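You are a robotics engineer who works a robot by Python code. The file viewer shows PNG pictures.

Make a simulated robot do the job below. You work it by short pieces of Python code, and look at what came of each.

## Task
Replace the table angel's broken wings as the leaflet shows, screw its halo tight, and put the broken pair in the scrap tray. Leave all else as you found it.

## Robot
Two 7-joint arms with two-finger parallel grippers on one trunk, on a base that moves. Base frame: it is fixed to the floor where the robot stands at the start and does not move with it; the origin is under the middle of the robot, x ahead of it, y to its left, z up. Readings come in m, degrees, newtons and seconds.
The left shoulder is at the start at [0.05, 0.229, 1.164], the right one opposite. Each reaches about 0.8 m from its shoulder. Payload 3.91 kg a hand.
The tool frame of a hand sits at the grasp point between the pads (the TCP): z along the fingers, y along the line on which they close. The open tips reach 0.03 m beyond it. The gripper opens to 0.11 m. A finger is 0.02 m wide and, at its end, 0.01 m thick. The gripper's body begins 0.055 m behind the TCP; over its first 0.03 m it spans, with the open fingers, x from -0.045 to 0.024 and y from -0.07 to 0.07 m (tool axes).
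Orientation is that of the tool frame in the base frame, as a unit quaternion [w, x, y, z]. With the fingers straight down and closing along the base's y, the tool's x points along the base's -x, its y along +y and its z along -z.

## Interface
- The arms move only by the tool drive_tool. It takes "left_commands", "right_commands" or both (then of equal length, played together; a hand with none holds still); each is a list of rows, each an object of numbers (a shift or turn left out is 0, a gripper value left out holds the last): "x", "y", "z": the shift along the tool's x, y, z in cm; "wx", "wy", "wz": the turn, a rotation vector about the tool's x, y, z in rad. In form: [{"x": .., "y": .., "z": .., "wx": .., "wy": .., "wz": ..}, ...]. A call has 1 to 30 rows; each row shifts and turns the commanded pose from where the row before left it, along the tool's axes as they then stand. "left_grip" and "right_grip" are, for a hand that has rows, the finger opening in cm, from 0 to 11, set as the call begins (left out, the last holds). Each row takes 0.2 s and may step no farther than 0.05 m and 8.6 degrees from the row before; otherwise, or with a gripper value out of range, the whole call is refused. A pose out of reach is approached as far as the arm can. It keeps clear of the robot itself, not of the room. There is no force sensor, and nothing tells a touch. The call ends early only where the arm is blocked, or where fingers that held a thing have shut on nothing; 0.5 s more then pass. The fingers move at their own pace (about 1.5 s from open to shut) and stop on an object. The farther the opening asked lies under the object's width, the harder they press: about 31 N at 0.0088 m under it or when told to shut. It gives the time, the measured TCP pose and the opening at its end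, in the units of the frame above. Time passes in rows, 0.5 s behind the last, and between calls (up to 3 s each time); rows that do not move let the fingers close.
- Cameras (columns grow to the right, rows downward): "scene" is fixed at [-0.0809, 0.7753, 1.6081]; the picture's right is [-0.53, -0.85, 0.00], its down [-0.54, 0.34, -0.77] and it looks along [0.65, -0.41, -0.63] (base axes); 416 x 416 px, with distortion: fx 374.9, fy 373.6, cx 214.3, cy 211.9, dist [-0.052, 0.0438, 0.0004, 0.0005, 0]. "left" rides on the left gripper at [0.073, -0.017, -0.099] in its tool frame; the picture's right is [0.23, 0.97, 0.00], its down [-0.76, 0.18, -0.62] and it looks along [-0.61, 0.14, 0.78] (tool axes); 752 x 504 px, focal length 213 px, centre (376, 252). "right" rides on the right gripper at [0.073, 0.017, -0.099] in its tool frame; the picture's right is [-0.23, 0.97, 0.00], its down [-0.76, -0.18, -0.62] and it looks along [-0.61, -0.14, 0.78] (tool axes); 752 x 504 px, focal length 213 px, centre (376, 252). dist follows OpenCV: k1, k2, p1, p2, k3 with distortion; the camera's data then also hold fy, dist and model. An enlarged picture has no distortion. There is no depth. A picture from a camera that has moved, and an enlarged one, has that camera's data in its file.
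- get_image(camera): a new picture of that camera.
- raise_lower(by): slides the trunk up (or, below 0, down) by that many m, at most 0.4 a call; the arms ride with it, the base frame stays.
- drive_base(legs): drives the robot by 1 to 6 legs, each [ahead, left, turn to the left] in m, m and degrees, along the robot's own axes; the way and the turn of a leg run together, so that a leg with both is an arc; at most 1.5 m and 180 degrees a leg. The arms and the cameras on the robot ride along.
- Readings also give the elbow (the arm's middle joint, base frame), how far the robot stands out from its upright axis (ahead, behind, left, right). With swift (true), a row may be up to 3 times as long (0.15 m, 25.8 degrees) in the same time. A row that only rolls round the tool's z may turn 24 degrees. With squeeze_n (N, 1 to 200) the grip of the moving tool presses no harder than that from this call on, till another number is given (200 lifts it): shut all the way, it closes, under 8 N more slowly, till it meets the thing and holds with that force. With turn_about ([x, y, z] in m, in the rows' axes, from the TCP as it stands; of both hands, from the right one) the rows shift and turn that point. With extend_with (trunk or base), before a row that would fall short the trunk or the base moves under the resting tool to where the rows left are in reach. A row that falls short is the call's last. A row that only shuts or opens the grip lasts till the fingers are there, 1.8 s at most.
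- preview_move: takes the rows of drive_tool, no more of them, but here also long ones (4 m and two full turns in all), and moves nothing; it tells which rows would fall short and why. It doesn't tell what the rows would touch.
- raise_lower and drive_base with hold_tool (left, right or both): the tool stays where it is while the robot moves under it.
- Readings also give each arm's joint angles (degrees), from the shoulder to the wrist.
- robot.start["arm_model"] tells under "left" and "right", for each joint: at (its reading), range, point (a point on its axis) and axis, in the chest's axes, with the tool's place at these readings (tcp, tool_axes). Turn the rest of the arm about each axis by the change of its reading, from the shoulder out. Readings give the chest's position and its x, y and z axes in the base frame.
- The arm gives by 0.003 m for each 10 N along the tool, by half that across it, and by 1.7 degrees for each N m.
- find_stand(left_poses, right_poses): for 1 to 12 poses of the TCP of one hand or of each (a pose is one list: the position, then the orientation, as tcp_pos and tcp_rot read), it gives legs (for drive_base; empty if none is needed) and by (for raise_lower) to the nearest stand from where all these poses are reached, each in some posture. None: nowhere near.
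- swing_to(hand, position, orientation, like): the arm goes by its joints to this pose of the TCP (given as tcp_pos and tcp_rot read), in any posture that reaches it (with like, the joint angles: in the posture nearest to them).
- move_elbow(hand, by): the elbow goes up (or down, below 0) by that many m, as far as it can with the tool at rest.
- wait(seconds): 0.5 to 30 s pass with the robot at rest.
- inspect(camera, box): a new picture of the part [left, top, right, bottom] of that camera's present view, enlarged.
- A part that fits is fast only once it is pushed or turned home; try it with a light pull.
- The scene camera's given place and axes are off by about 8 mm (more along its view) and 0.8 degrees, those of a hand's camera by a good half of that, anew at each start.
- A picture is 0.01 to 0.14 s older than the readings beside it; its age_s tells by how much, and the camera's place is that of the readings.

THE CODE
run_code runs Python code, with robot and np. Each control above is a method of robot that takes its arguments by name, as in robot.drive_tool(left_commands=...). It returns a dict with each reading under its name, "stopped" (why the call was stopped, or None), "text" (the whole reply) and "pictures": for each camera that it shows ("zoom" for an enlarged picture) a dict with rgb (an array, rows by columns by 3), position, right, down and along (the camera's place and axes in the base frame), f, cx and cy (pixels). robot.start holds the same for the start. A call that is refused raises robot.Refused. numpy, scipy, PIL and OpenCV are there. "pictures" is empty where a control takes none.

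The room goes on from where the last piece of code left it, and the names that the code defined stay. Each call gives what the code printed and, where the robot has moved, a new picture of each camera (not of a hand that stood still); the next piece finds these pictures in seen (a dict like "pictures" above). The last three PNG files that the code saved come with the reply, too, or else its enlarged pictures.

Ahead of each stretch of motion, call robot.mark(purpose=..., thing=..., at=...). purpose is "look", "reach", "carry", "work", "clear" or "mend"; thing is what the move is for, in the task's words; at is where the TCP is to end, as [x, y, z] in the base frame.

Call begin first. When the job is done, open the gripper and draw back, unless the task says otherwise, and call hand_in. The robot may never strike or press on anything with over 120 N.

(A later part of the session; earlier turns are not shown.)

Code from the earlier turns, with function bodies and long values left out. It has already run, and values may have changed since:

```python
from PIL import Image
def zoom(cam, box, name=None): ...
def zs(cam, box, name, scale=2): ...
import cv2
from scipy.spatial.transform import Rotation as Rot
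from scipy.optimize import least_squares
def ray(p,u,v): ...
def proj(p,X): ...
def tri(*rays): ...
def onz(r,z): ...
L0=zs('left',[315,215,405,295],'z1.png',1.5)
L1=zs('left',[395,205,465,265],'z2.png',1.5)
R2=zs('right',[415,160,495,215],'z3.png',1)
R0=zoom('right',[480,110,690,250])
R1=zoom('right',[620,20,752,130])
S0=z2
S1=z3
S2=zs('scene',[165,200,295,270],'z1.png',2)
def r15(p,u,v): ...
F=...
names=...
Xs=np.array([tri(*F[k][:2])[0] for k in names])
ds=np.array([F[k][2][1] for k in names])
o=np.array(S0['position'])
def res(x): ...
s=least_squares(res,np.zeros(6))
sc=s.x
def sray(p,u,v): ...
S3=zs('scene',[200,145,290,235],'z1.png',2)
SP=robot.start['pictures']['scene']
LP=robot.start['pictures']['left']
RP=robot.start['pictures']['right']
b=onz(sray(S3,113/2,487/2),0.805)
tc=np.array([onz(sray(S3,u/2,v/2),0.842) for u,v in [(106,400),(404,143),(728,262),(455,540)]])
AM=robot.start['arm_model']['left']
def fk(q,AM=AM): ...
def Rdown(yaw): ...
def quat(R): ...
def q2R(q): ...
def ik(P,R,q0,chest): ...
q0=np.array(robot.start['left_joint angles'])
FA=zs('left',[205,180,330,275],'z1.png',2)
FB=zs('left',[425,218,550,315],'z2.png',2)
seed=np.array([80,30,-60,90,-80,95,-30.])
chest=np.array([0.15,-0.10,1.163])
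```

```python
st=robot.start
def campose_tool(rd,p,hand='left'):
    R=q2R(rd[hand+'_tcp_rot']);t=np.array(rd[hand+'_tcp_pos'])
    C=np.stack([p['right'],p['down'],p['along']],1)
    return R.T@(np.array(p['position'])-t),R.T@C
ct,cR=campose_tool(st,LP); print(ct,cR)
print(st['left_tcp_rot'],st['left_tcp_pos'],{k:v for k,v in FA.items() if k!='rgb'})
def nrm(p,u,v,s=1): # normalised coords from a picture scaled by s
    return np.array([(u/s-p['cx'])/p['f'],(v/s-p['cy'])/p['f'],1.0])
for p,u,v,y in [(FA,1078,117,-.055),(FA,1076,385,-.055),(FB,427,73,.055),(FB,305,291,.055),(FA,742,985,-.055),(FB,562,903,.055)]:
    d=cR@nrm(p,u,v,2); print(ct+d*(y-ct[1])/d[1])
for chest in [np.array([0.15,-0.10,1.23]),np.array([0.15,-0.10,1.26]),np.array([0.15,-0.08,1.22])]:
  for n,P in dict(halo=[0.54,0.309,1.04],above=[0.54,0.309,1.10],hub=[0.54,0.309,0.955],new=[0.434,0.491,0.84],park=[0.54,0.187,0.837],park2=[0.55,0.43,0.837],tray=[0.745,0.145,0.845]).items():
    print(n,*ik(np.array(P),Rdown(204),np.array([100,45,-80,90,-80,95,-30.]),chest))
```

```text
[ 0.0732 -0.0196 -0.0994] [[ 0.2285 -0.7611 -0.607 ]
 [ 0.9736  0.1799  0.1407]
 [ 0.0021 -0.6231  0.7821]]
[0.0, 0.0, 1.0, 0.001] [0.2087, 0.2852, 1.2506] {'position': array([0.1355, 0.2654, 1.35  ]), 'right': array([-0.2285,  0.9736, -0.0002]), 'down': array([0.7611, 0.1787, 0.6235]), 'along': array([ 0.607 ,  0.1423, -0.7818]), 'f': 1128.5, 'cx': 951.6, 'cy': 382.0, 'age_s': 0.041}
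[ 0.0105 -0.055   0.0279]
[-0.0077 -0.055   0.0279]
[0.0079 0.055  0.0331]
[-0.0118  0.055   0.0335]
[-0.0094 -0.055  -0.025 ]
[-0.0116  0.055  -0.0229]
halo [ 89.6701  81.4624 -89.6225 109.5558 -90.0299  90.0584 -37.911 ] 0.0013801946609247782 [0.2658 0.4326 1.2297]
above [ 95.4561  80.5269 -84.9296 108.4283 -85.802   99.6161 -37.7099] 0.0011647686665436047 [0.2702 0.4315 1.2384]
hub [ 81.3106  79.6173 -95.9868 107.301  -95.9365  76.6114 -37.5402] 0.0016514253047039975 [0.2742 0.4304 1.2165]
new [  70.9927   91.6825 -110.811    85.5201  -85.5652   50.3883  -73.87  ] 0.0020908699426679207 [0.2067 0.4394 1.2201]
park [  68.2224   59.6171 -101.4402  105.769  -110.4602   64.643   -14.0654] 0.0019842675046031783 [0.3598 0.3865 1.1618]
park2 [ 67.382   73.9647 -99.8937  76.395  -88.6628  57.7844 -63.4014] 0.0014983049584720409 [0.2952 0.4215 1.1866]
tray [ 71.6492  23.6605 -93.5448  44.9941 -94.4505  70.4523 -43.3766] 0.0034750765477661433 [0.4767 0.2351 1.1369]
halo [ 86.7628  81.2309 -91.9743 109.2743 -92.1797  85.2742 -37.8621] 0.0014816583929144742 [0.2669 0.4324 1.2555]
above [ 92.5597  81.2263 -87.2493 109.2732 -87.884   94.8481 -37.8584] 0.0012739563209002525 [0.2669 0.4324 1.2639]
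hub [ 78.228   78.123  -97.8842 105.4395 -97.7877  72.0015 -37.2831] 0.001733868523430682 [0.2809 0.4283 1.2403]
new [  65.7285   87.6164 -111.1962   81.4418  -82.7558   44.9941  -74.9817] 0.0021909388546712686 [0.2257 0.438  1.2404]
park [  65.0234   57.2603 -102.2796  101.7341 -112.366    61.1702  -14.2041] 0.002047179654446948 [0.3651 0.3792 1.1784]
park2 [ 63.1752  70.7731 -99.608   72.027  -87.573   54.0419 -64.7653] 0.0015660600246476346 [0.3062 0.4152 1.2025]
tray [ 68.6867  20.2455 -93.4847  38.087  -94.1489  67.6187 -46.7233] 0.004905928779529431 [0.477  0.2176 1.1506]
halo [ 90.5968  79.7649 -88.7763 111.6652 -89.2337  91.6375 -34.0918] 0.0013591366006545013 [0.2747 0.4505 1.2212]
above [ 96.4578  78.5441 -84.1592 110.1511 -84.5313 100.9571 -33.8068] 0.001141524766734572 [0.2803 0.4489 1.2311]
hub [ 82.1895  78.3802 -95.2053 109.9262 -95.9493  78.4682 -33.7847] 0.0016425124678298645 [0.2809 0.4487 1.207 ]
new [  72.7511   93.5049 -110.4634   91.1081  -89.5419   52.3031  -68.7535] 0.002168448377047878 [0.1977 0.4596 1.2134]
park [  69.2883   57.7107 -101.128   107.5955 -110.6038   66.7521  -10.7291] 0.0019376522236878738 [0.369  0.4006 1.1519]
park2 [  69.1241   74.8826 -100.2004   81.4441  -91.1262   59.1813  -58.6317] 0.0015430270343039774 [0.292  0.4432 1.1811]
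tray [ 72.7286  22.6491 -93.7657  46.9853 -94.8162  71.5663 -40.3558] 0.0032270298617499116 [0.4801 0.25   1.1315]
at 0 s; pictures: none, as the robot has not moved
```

```python
LOG=[]
def show(r):
    print(r['stopped'],'t',r['clock'],'pos',r['left_tcp_pos'],'rot',r['left_tcp_rot'],'gap',r['left_finger_gap'],'\n  q',r['left_joint angles'],'elbow',r['left_elbow'],'chest',r['chest position'],r['robot x, y, heading'])
robot.mark(purpose='reach',thing='halo',at=[0.54,0.309,1.04])
r=robot.drive_base(legs=[[0.13,-0.02,0]]); show(r); r1=r
print(r['pictures'].keys())
for h in ['left','right']:
    if h in r['pictures']: print(campose_tool(r,r['pictures'][h],h))
print(fk(r['left_joint angles'])[0]+r['chest position'], r['chest axes'])
```

```text
None t 1.6 pos [0.337, 0.2631, 1.2513] rot [0.0, 0.0, 1.0, 0.001] gap 0.1099 
  q [24.1, 129.2, 23.4, 123.3, -30.1, 103.4, -139.2] elbow [0.1142, 0.4455, 1.3535] chest [0.1289, -0.019, 1.1639] [0.1286, -0.0209, -0.5]
dict_keys([])
[0.3377 0.265  1.2521] [[1.0, -0.0009, -0.0005], [0.0009, 1.0, 0.0001], [0.0005, -0.0001, 1.0]]
at 2 s; pictures: scene, right, left
```

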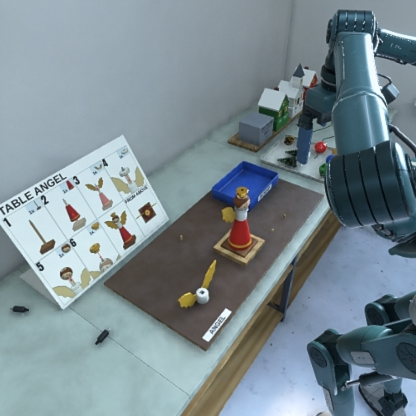

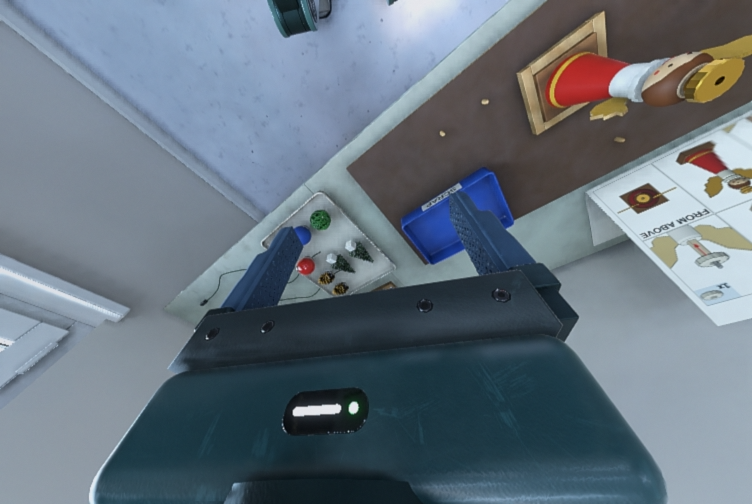

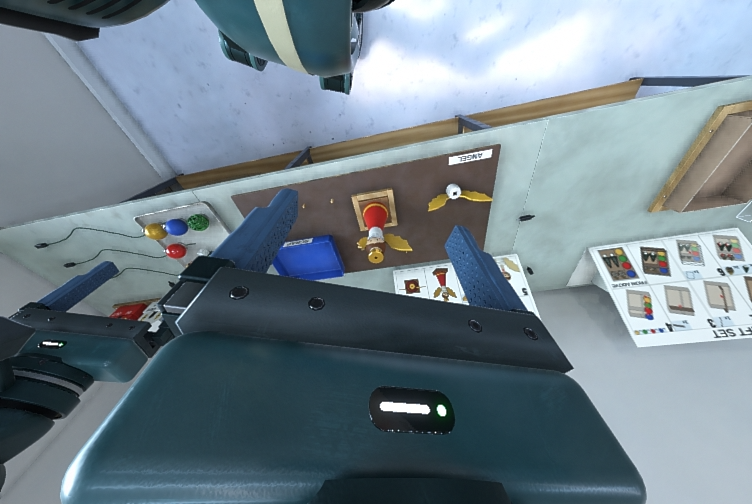

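```python
for h in ['left','right']:
    print(campose_tool(r1,seen[h],h)[0],{k:v for k,v in seen[h].items() if k!='rgb'})
L2=zs('left',[315,185,445,272],'z1.png',2)
L3=zs('left',[420,170,500,220],'z2.png',2)
R3=zs('right',[505,0,752,165],'z3.png',2)
print(L2['position'],L3['position'])
```

```text
[ 0.0722 -0.0165 -0.0995] {'position': array([0.2648, 0.2464, 1.3508]), 'right': array([-0.225 ,  0.9744, -0.0002]), 'down': array([0.7616, 0.176 , 0.6238]), 'along': array([ 0.6078,  0.1403, -0.7816]), 'f': 212.7, 'cx': 376.0, 'cy': 252.0, 'age_s': 0.039}
[ 0.0728  0.0189 -0.0985] {'position': array([0.4719, 0.0122, 1.263 ]), 'right': array([ 0.2295,  0.9733, -0.0004]), 'down': array([ 0.7614, -0.1793,  0.623 ]), 'along': array([ 0.6063, -0.1433, -0.7822]), 'f': 212.7, 'cx': 376.0, 'cy': 252.0, 'age_s': 0.042}
[0.2648 0.2464 1.3508] [0.2648 0.2464 1.3508]
at 2 s; pictures: z1.png, z2.png, z3.png
```

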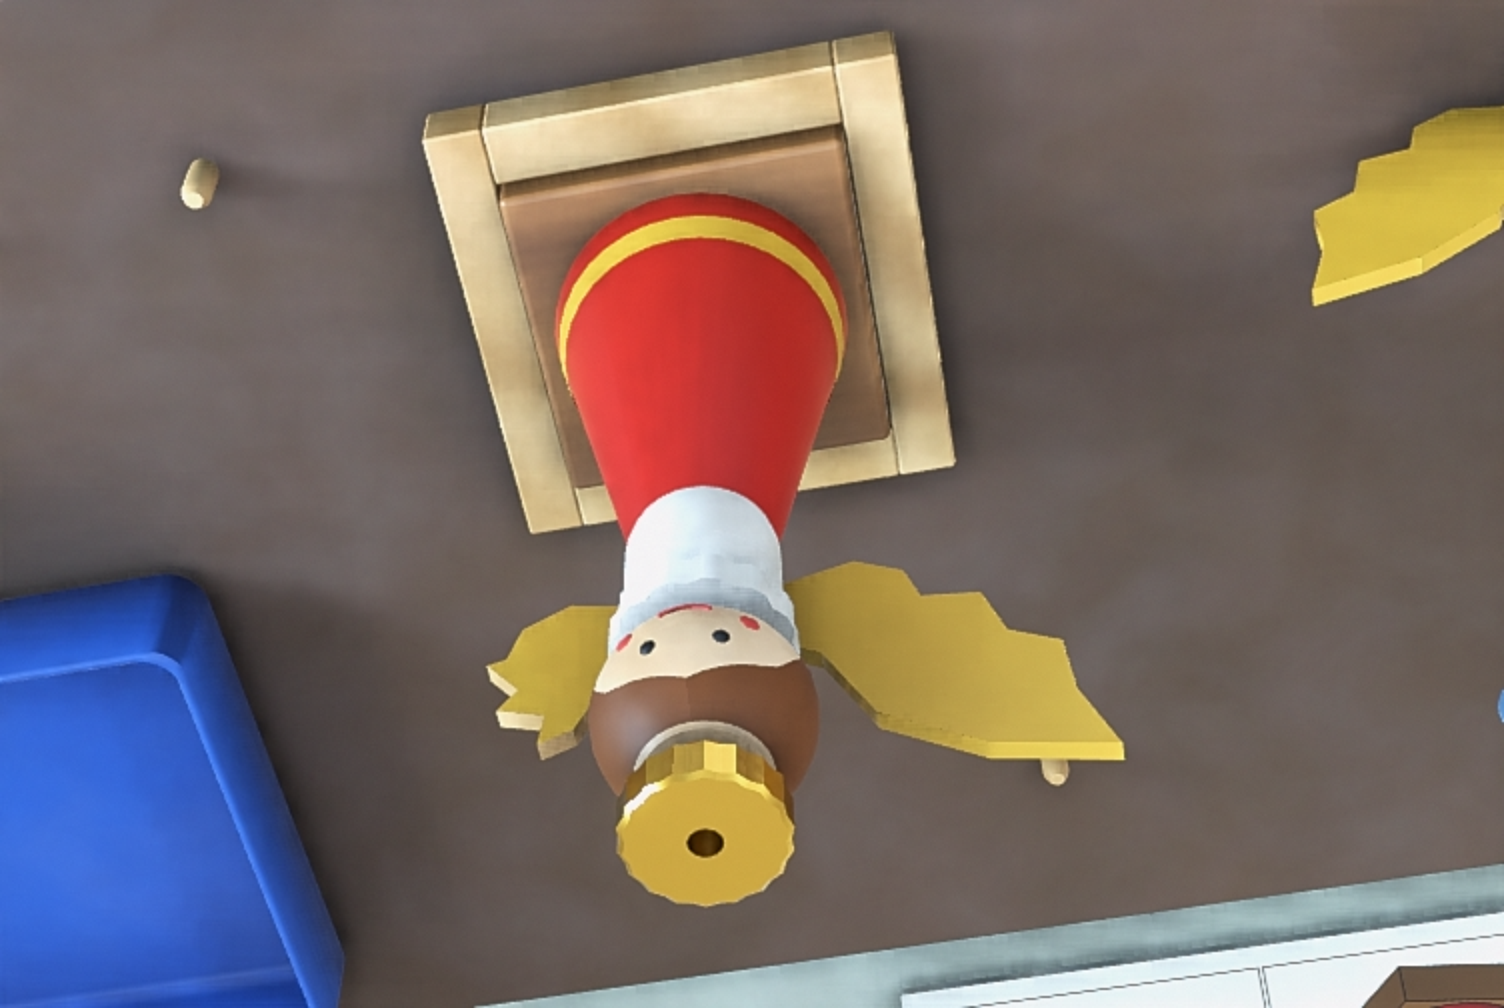

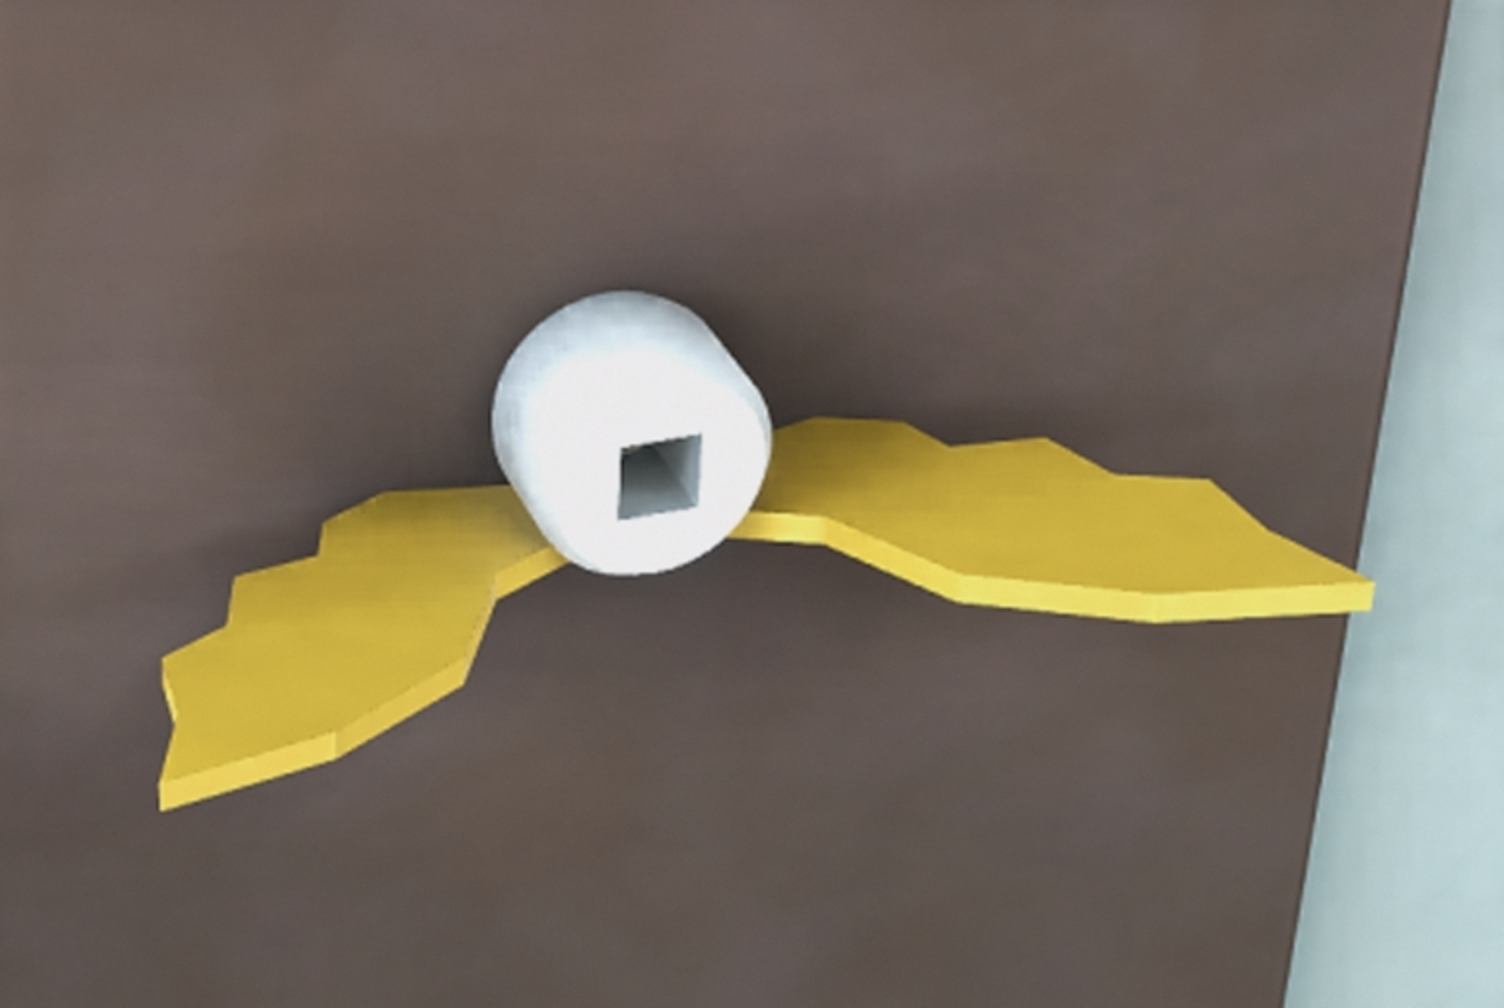

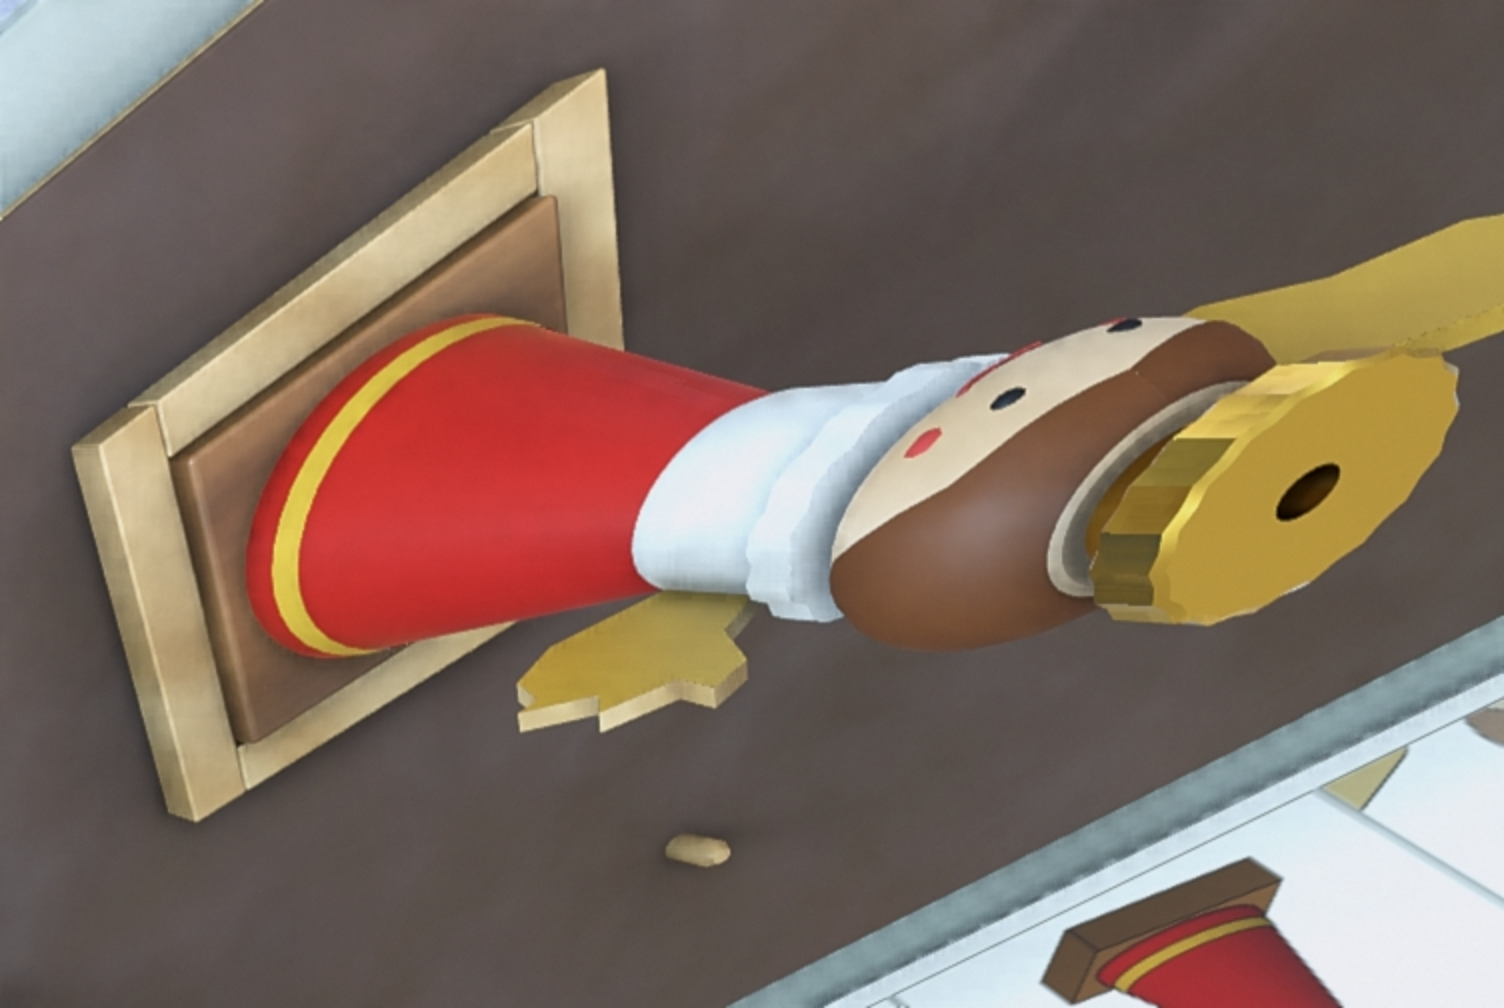

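```python
def nomcam(hand):
    s=-1 if hand=='left' else 1
    al=np.array([-0.6073,-s*0.1411,0.7819]); al/=np.linalg.norm(al)
    rt=np.array([-s*0.2263,0.974,0]); rt-=al*(rt@al); rt/=np.linalg.norm(rt)
    return np.array([0.073,s*0.017,-0.099]),np.stack([rt,np.cross(al,rt),al],1)
NOM={h:nomcam(h) for h in ['left','right']}
FR={}; OBS=[]; FOBS=[]
def addframe(name,rd,p,hand='left'):
    C=np.stack([p['right'],p['down'],p['along']],1); C=Rot.from_matrix(C).as_matrix()
    if hand=='scene': FR[name]=dict(hand=hand,t=np.array(p['position']),R=C); return
    R1_=q2R(rd[hand+'_tcp_rot']);t1=np.array(rd[hand+'_tcp_pos'])
    R2_=C@NOM[hand][1].T; t2=np.array(p['position'])-R2_@NOM[hand][0]
    FR[name]=dict(hand=hand,t=(t1+t2)/2,R=Rot.from_matrix(np.array([R1_,R2_])).mean().as_matrix(),t1=t1,t2=t2,R1=R1_,R2=R2_,gap=rd[hand+'_finger_gap'],q=rd[hand+'_joint angles'],chest=rd['chest position'])
def obs(fr,p,s,**k):
    for n,(u,v) in k.items():
        OBS[:]=[o for o in OBS if not(o[0]==fr and o[1]==n)]
        OBS.append((fr,n,nrm(p,u,v,s),max(1.3/p['f'],0.0007)))
addframe('L0',st,LP); addframe('R0',st,RP,'right'); addframe('S',st,SP,'scene'); addframe('L1',r1,L2); addframe('R1',r1,R3,'right')
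obs('R0',R0,1.5,jnl=(433,58),jnr=(97,265),jfr=(181,490),bnl=(404,136),bnr=(161,280),halo=(773,553),eyeL=(683,414),eyeR=(616,447),oldtip=(1099,361))
obs('R0',R1,1.5,hnr=(649,341),hnl=(714,303),hfl=(709,353),hfr=(644,390),ntR=(432,665))
obs('R0',R2,1,peg1=(526,171),peg2=(205,369))
obs('L0',L0,1.5,jnl=(691,136),jnr=(356,188),jfr=(446,440),jfl=(752,396),bnl=(655,190),bnr=(414,228),eyeL=(537,611),eyeR=(485,618),oldtip=(819,689),peg1=(194,224),peg3=(842,600))
obs('L0',L1,1.5,hnr=(521,337),hnl=(566,332),hfl=(567,370),hfr=(521,376),ntR=(241,556))
obs('L0',FA,2,peg2=(1055,665))
obs('S',S0,1,jnl=(243,394),jnr=(322,302),jfl=(85,335),bnl=(226,376),bnr=(292,299),halo=(218,69),eyeL=(240,135),oldtip=(122,163),peg1=(357,250),peg2=(412,185))
obs('S',S1,1,hnr=(238,276),hnl=(222,294),hfl=(204,283),hfr=(219,266),ntR=(300,90),ntL=(80,326))
obs('S',S2,2,peg3=(104,422))
obs('L1',L2,2,jnl=(895,54),jnr=(423,140),jfr=(531,533),jfl=(955,463),bnl=(841,136),bnr=(501,200),halo=(705,843),eyeL=(721,636),eyeR=(647,647),oldtip=(1124,750),peg1=(195,199),peg3=(1057,776))
obs('L1',L3,2,hnr=(621,447),hnl=(702,432),hfl=(698,506),hfr=(618,521),ntR=(160,797),ntL=(1373,596))
obs('R1',R3,2,jnl=(604,69),jnr=(97,447),jfr=(196,822),bnl=(553,197),bnr=(186,462),halo=(1308,492),eyeL=(1125,325),eyeR=(1007,398),peg3=(719,853))
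FOBS+= [(nrm(FA,1078,117,2),1,-1,0.11),(nrm(FA,1076,385,2),-1,-1,0.11),(nrm(FB,427,73,2),1,1,0.11),(nrm(FB,305,291,2),-1,1,0.11)]
SOL=dict(m={'left':np.zeros(6),'right':np.zeros(6)},f={},X={},fin=np.array([0.0095,0.0,0.030]))
def mount(h,m=None):
    m=SOL['m'][h] if m is None else m
    return NOM[h][0]+m[:3],Rot.from_rotvec(m[3:]).as_matrix()@NOM[h][1]
def toolpose(fr,d=None):
    d=SOL['f'].get(fr,np.zeros(6)) if d is None else d
    return FR[fr]['t']+d[:3],Rot.from_rotvec(d[3:]).as_matrix()@FR[fr]['R']
def campose(fr,d=None,m=None):
    t,R=toolpose(fr,d);h=FR[fr]['hand']
    if h=='scene': return t,R
    a,B=mount(h,m); return t+R@a,R@B
def fray(fr,n):
    t,R=campose(fr); d=R@n; return t,d/np.linalg.norm(d)
EXTRA=[]
def ba(verbose=True):
    frs=[f for f in FR if any(o[0]==f for o in OBS)]
    lms=sorted({o[1] for o in OBS if sum(p[1]==o[1] for p in OBS)>=2})
    for l in lms:
        if l not in SOL['X']: SOL['X'][l]=tri(*[fray(o[0],o[2]) for o in OBS if o[1]==l])[0]
    O=[o for o in OBS if o[1] in lms]
    fi=np.array([frs.index(o[0]) for o in O]); li=np.array([lms.index(o[1]) for o in O]); N=np.array([o[2][:2] for o in O]); W=1/np.array([o[3] for o in O])
    x0=np.r_[SOL['m']['left'],SOL['m']['right'],SOL['fin'],np.concatenate([SOL['f'].get(f,np.zeros(6)) for f in frs]),np.concatenate([SOL['X'][l] for l in lms])]
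    nf=len(frs)
    sg=np.array([[.008]*3+[.014]*3 if FR[f]['hand']=='scene' else [.0008]*3+[.0015]*3 for f in frs])
    def f(x):
        m={'left':x[:6],'right':x[6:12],'scene':None};fin=x[12:15];D=x[15:15+6*nf].reshape(-1,6);X=x[15+6*nf:].reshape(-1,3)
        cp=[campose(fr,D[i],m[FR[fr]['hand']]) for i,fr in enumerate(frs)]
        T=np.array([c[0] for c in cp])[fi];RR=np.array([c[1] for c in cp])[fi]
        c=np.einsum('nij,ni->nj',RR,X[li]-T)
        out=[((c[:,:2]/c[:,2:]-N)*W[:,None]).ravel(),(D/sg).ravel(),x[:12]/np.array(([.004]*3+[.008]*3)*2),(fin-[0.0095,0,0.030])/[.001,.0007,.0007]]
        a,B=mount('left',m['left'])
        for n,sx,sy,g in FOBS:
            c=B.T@(np.array([sx*fin[0],sy*(g/2+fin[1]),fin[2]])-a); out.append((c[:2]/c[2]-n[:2])/0.0015)
        Xd=dict(zip(lms,X))
        for e in EXTRA: out.append(np.atleast_1d(e(Xd)))
        return np.concatenate(out)
    s=least_squares(f,x0,loss='soft_l1',f_scale=2,x_scale=0.001); x=s.x
    cov=np.linalg.pinv(s.jac.T@s.jac); sd=np.sqrt(np.diag(cov))
    SOL['m']={'left':x[:6],'right':x[6:12]};SOL['fin']=x[12:15]
    for i,fr in enumerate(frs): SOL['f'][fr]=x[15+6*i:21+6*i]
    for i,l in enumerate(lms): SOL['X'][l]=x[15+6*nf+3*i:18+6*nf+3*i]
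    e=np.linalg.norm(s.fun[:2*len(O)].reshape(-1,2),axis=1)
    print('mount',x[:6]*1000,'sd',sd[:6]*1000,'fin',x[12:15]*1000,'rms',np.sqrt((e**2).mean()))
    print('bad',[(o[0],o[1],round(v,1)) for o,v in zip(O,e) if v>2.5])
    if verbose:
        for i,l in enumerate(lms): print(l,SOL['X'][l],np.round(sd[15+6*nf+3*i:18+6*nf+3*i]*1000,1))
EXTRA.append(lambda X: np.array([X['jnl'][2]-X['jnr'][2],X['jnl'][2]-X['jfr'][2],X['jnl'][2]-X['jfl'][2],X['peg1'][2]-X['peg2'][2],X['peg1'][2]-X['peg3'][2]])/0.0004)
ba()
```

```text
mount [ 2.0264 -1.9386 -0.971   0.6869 -9.6514 -4.4106] sd [0.9628 0.7235 1.5345 3.5974 4.0343 2.5605] fin [ 9.5448 -0.108  29.9837] rms 1.3384556873624371
bad [('S', 'jnl', np.float64(10.4))]
bnl [0.4901 0.3289 0.8261] [2.6 1.9 3.8]
bnr [0.5221 0.2563 0.8268] [2.7 1.9 3.8]
eyeL [0.5202 0.3074 0.9845] [2.4 1.5 2.8]
eyeR [0.526  0.2947 0.9846] [2.4 1.5 2.8]
halo [0.5416 0.3095 1.0182] [2.5 1.4 2.7]
hfl [0.4409 0.5005 0.8331] [2.5 2.5 3.7]
hfr [0.4452 0.4907 0.8331] [2.5 2.4 3.7]
hnl [0.4314 0.4964 0.8326] [2.4 2.4 3.7]
hnr [0.4355 0.4865 0.8329] [2.5 2.4 3.7]
jfl [0.5693 0.3805 0.8216] [3.1 2.2 3.8]
jfr [0.6142 0.2803 0.8217] [3.3 2.1 3.9]
jnl [0.47   0.3353 0.8217] [2.5 2.  3.8]
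jnr [0.5143 0.2362 0.8215] [2.7 1.9 3.8]
ntL [0.4173 0.5683 0.8768] [2.4 2.7 3.5]
ntR [0.4793 0.4286 0.8772] [2.5 2.1 3.4]
oldtip [0.521  0.3844 0.9952] [2.4 1.7 2.8]
peg1 [0.542  0.1869 0.8205] [2.9 2.  4. ]
peg2 [0.5748 0.1133 0.8205] [3.1 2.2 4.1]
peg3 [0.6606 0.4379 0.8205] [3.7 2.6 4. ]
at 2 s; pictures: none, as the robot has not moved
```

```python
OBS[:]=[o for o in OBS if not(o[0]=='S' and o[1]=='jnl')]
chest=np.array(r1['chest position'])
P=np.array([0.5416,0.3095,1.085])
for seed in [[100,55,-70,95,-80,100,-160],[110,60,-80,95,-80,95,-160],[120,60,-90,95,-70,90,-160]]:
    q,e,el=ik(P,Rdown(72),np.array(seed,float),chest); print(q,e,el)
qe=ik(P,Rdown(72),np.array([110,60,-80,95,-80,95,-160.]),chest)[0]
for s in np.linspace(0,1,9):
    p,R,el=fk(q0+(qe-q0)*s); print(p+chest,R[:,2],el+chest)
def rows_between(P0,R0_,P1,R1_,n):
    rows=[];Rc=R0_;rv=Rot.from_matrix(R0_.T@R1_).as_rotvec()/n
    for i in range(n):
        d=Rc.T@(np.array(P1)-P0)/n*100
        rows.append(dict(x=d[0],y=d[1],z=d[2],wx=rv[0],wy=rv[1],wz=rv[2]));Rc=Rc@Rot.from_rotvec(rv).as_matrix()
    return rows
P0=FR['L1']['t']
rows=rows_between(P0,Rdown(90),P,Rdown(72),1)+rows_between(P,Rdown(72),P,Rdown(204),1)+rows_between(P,Rdown(204),[0.56,0.19,1.0],Rdown(204),1)+rows_between(np.array([0.56,0.19,1.0]),Rdown(204),[0.74,0.14,0.85],Rdown(204),1)
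print(robot.preview_move(left_commands=rows))
```

```text
[  95.3741   66.809   -75.7625  107.7134  -81.8602  107.5428 -155.5761] 0.0005030981040379223 [0.3177 0.4873 1.1818]
[ 104.6001   67.3535  -87.032   107.7141  -79.413   103.8511 -156.2079] 0.0004221542085761417 [0.312  0.4884 1.1996]
[ 114.7311   67.1334  -99.3688  107.715   -76.7607   99.8972 -157.0596] 0.0004781300124603639 [0.3062 0.488  1.2189]
[0.3377 0.265  1.2521] [ 0.0002  0.0009 -1.    ] [0.1131 0.4453 1.3558]
[0.3521 0.3083 1.2419] [ 0.0652 -0.1192 -0.9907] [0.1027 0.4727 1.3112]
[0.3697 0.3416 1.2201] [ 0.1031 -0.2205 -0.9699] [0.1071 0.4944 1.2662]
[0.3929 0.361  1.191 ] [ 0.1111 -0.2964 -0.9486] [0.1254 0.5097 1.2257]
[0.4216 0.3653 1.16  ] [ 0.0923 -0.3379 -0.9366] [0.1554 0.5183 1.194 ]
[0.4533 0.3567 1.1317] [ 0.0565 -0.3355 -0.9404] [0.1936 0.5202 1.1743]
[0.485  0.3401 1.1088] [ 0.0185 -0.2803 -0.9597] [0.2355 0.5154 1.1686]
[0.5146 0.3221 1.0928] [-0.0049 -0.1677 -0.9858] [0.2764 0.5047 1.1774]
[0.5416 0.3095 1.085 ] [-0. -0. -1.] [0.312  0.4884 1.1996]
{'stopped': None, 'text': 'left hand would fall short: row 4 (row 4: joint 1, 2 at its end (1 is at the shoulder); short by 0.153 m and 0.0 degrees; another posture of the arm reaches the last pose; with extend_with the robot looks for a place from which the rows are in reach)', 'left hand would fall short': 'row 4 (row 4: joint 1, 2 at its end (1 is at the shoulder); short by 0.153 m and 0.0 degrees; another posture of the arm reaches the last pose; with extend_with the robot looks for a place from which the rows are in reach)', 'pictures': {}}
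at 2 s; pictures: scene
```

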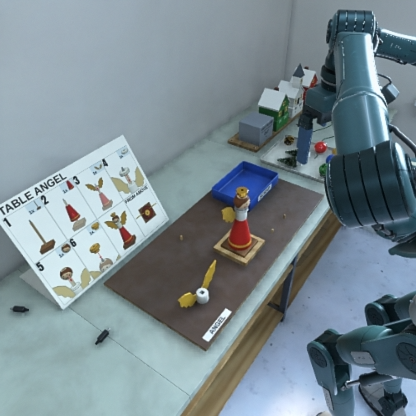

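```python
robot.mark(purpose='reach',thing='halo',at=[0.5416,0.3095,1.038])
r=robot.swing_to(hand='left',position=list(P),orientation=quat(Rdown(69)),like=[106,67.3,-89,107.7,-79,103.3,-159.3]); show(r); r2=r
CP=P.copy(); CY=69.
L4=zs('left',[290,30,530,190],'z1.png',2)
addframe('L2',r,L4); print(FR['L2'])
```

```text
None t 5.3 pos [0.5428, 0.3096, 1.0857] rot [0.001, 0.181, 0.984, -0.001] gap 0.1099 
  q [103.5, 67.4, -85.5, 107.4, -79.5, 104.4, -159.3] elbow [0.3111, 0.4907, 1.1962] chest [0.129, -0.0189, 1.1637] [0.1291, -0.0209, -0.5]
{'hand': 'left', 't': array([0.5426, 0.3096, 1.0854]), 'R': array([[-0.9343,  0.3565,  0.0001],
       [ 0.3565,  0.9343, -0.0027],
       [-0.0011, -0.0025, -1.    ]]), 't1': array([0.5428, 0.3096, 1.0857]), 't2': array([0.5423, 0.3095, 1.085 ]), 'R1': array([[-0.9345,  0.3558,  0.0016],
       [ 0.3558,  0.9345, -0.0023],
       [-0.0023, -0.0016, -1.    ]]), 'R2': array([[-0.934 ,  0.3572, -0.0014],
       [ 0.3572,  0.934 , -0.003 ],
       [ 0.0002, -0.0033, -1.    ]]), 'gap': 0.1099, 'q': [103.5, 67.4, -85.5, 107.4, -79.5, 104.4, -159.3], 'chest': [0.129, -0.0189, 1.1637]}
at 5 s; pictures: scene, left, z1.png
```

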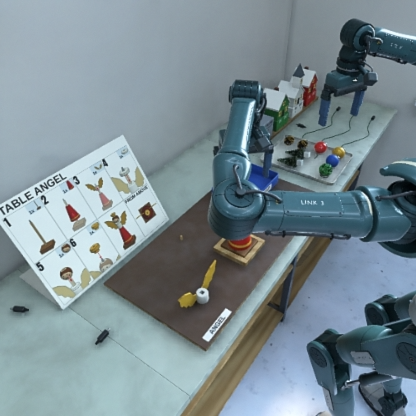

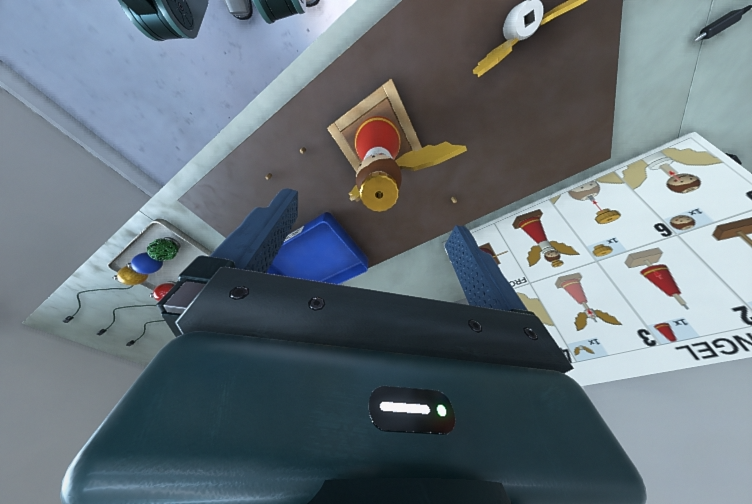

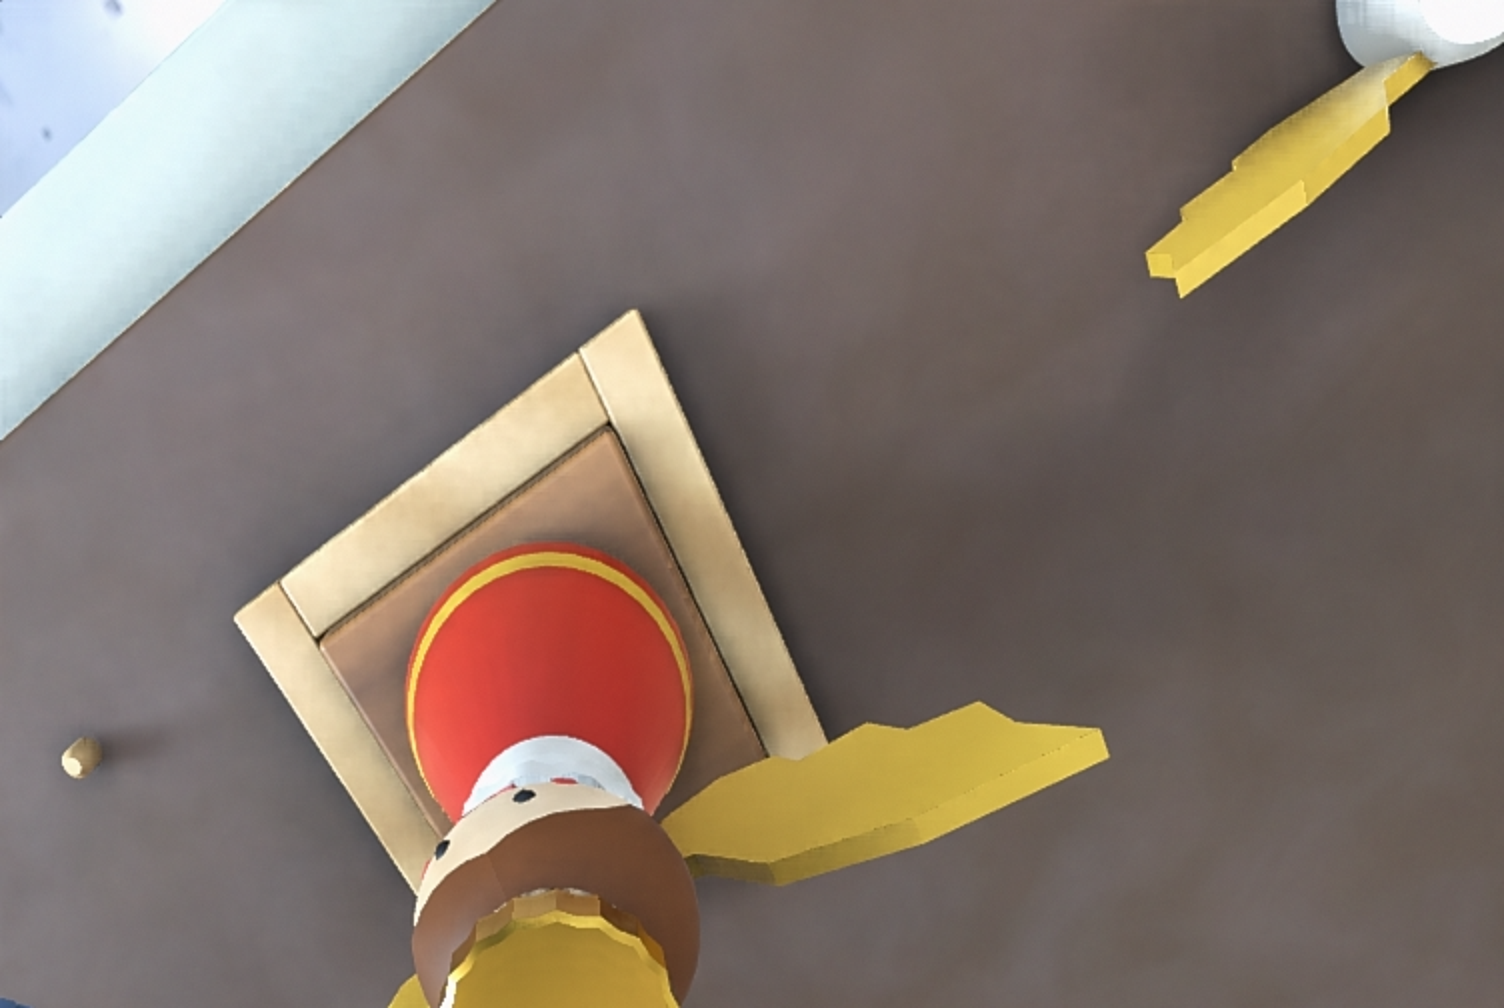

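```python
L5=zs('left',[255,120,475,240],'z1.png',2)
L6=zs('left',[465,0,595,85],'z2.png',2)
```

```text
at 5 s; pictures: z1.png, z2.png
```

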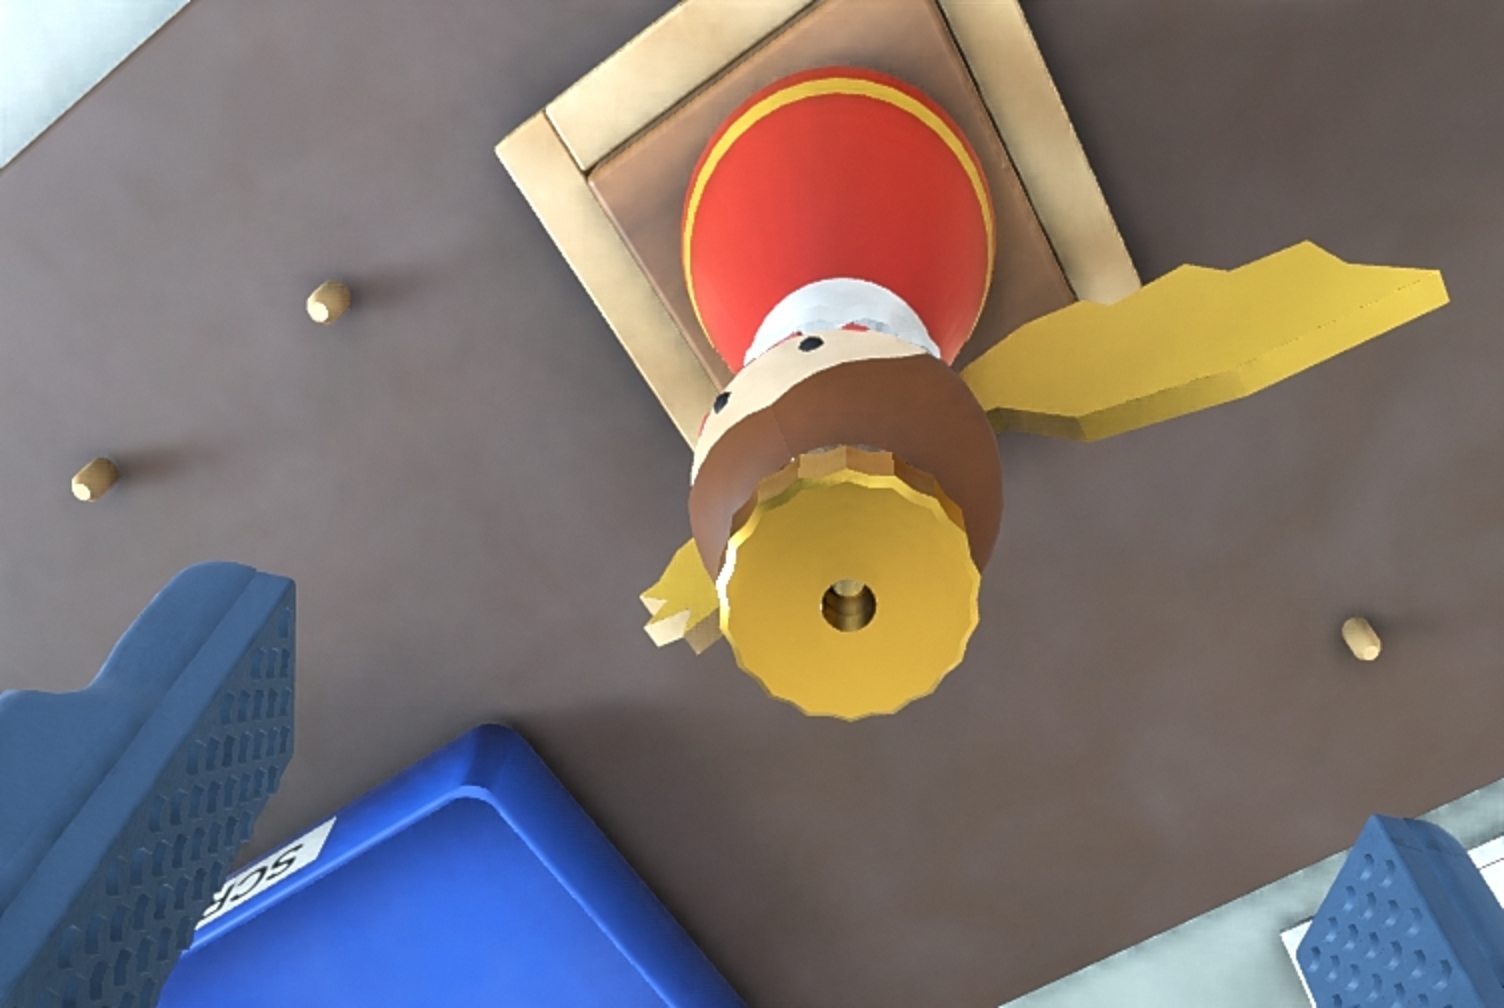

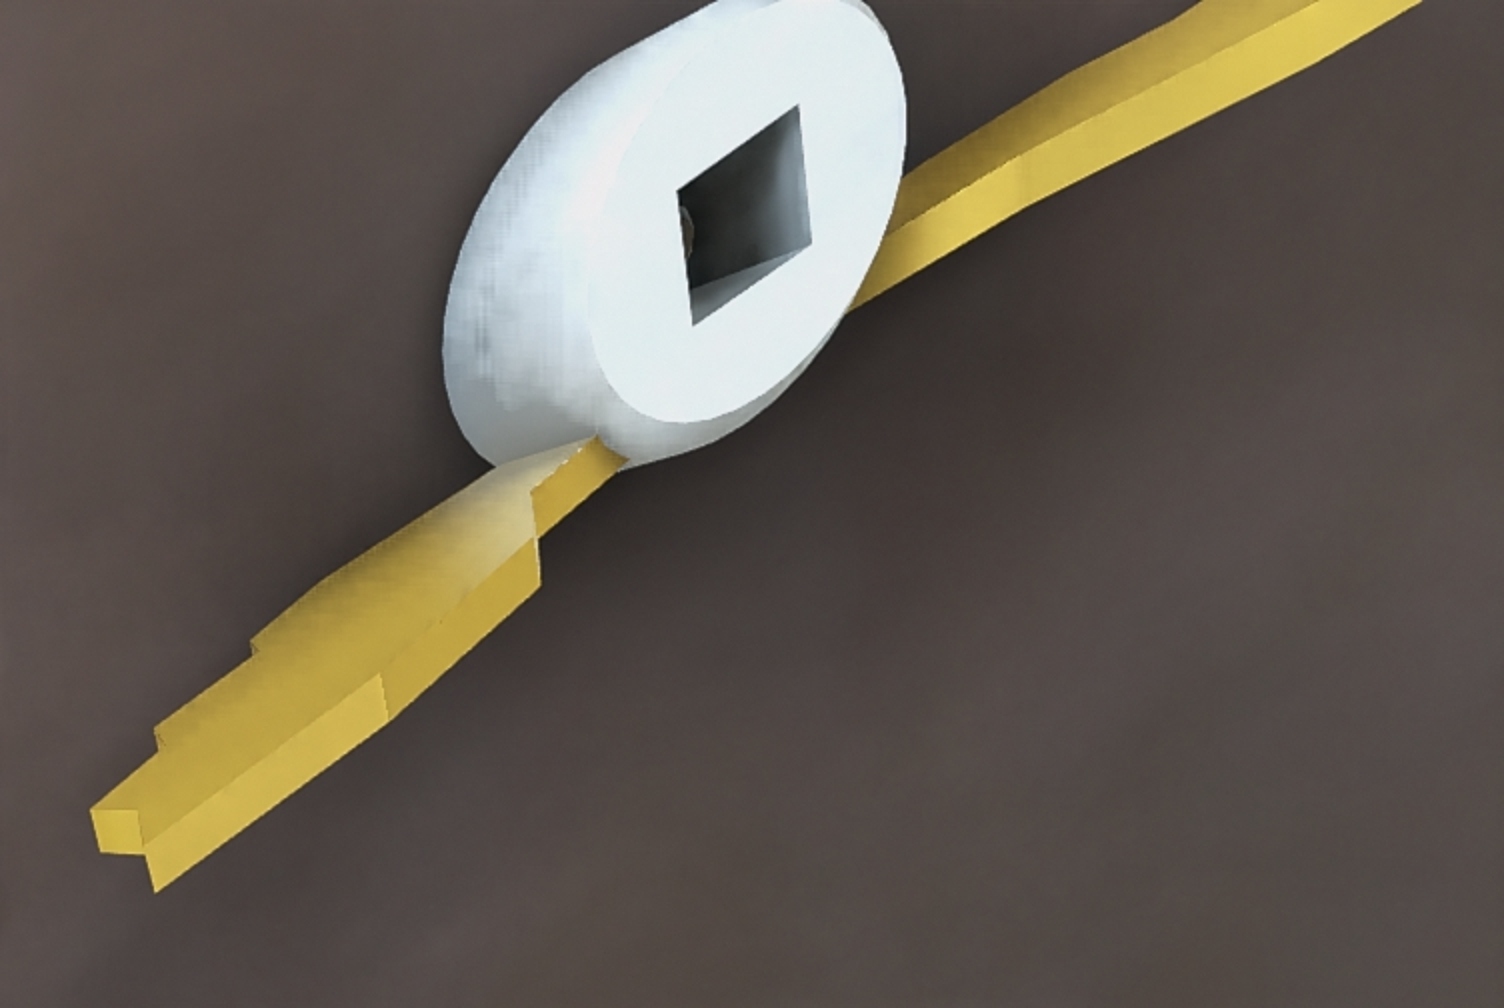

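```python
obs('L2',L4,2,jnl=(636,310),jnr=(234,618),bnl=(609,430),bnr=(322,645),eyeL=(524,795),eyeR=(442,849),oldtip=(1105,743))
obs('L2',L5,2,halo=(849,605),peg1=(319,311),peg2=(82,491),peg3=(1370,649))
obs('L2',L6,2,hnr=(677,190),hnl=(799,103),hfl=(812,243),hfr=(693,326),ntR=(150,869))
ba()
t,R=toolpose('L2'); print('tool',t,'halo in tool',R.T@(SOL['X']['halo']-t))
def pz(fr,p,s,u,v,z): return onz(fray(fr,nrm(p,u,v,s)),z)
H=SOL['X']['halo']
for uv in [(717,580),(982,577),(850,722)]: print(np.linalg.norm(pz('L2',L5,2,*uv,H[2]-.001)-H))
def fproj(fr,p,s,X):
    t,R=campose(fr); c=(np.atleast_2d(X)-t)@R
    return np.stack([p['cx']+p['f']*c[:,0]/c[:,2],p['cy']+p['f']*c[:,1]/c[:,2]],1)*s
def circ(c,rad,z,n=60):
    a=np.linspace(0,2*np.pi,n); return np.stack([c[0]+rad*np.cos(a),c[1]+rad*np.sin(a),np.full(n,z)],1)
def overlay(fr,p,s,curves,name):
    im=cv2.resize(p['rgb'],None,fx=s,fy=s,interpolation=cv2.INTER_CUBIC)
    cols=[(0,255,0),(255,0,255),(0,255,255),(255,255,255),(0,0,255),(255,128,0)]
    for i,c in enumerate(curves):
        cv2.polylines(im,[np.round((fproj(fr,p,s,c)-0.5)*16).astype(np.int32)],False,cols[i%6],1,cv2.LINE_AA,4)
    Image.fromarray(im).save(name)
z=H[2]
cur=[circ(H,.015,z-.001),circ(H,.015,z-.009),circ(H,.012,z-.017),circ(H,.020,z-.033),circ(H,.017,z-.049),circ(H,.017,z-.057),circ(H,.015,z-.083),circ(H,.034,0.828)]
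overlay('R1',R3,2,cur,'z1.png'); overlay('S',S3,2,cur,'z2.png')
```

```text
mount [ 1.5945 -2.5815 -0.9044 -2.7457 -7.4673 -6.3916] sd [0.84   0.5308 1.4776 2.528  2.4535 1.9604] fin [ 9.5202 -0.1565 29.965 ] rms 0.5782079243405704
bad []
bnl [0.4877 0.3301 0.8286] [1.4 1.1 2.2]
bnr [0.5199 0.2582 0.8287] [1.4 1.1 2.3]
eyeL [0.5181 0.3086 0.9859] [1.2 0.8 1.8]
eyeR [0.5239 0.2959 0.9859] [1.2 0.8 1.8]
halo [0.5395 0.3106 1.0193] [1.2 0.7 1.8]
hfl [0.4385 0.5009 0.8361] [1.4 1.3 2.2]
hfr [0.4428 0.4912 0.8361] [1.4 1.3 2.2]
hnl [0.4288 0.4968 0.8359] [1.4 1.3 2.2]
hnr [0.4331 0.487  0.836 ] [1.4 1.3 2.2]
jfl [0.5669 0.3819 0.8231] [1.7 1.2 2.2]
jfr [0.6116 0.2824 0.8232] [1.7 1.2 2.2]
jnl [0.468  0.3375 0.8231] [1.4 1.1 2.2]
jnr [0.5122 0.2382 0.823 ] [1.4 1.1 2.2]
ntL [0.4149 0.5682 0.8798] [1.5 1.5 2.3]
ntR [0.4768 0.4293 0.8798] [1.3 1.1 2. ]
oldtip [0.5187 0.385  0.9969] [1.3 0.9 1.9]
peg1 [0.5392 0.189  0.8229] [1.5 1.1 2.3]
peg2 [0.5718 0.1158 0.8229] [1.6 1.3 2.3]
peg3 [0.657  0.4391 0.8229] [1.9 1.5 2.3]
tool [0.5427 0.3093 1.0851] halo in tool [0.0036 0.0002 0.0658]
0.016029660317283857
0.016282099441381707
0.016272597494083083
at 5 s; pictures: z1.png, z2.png
```

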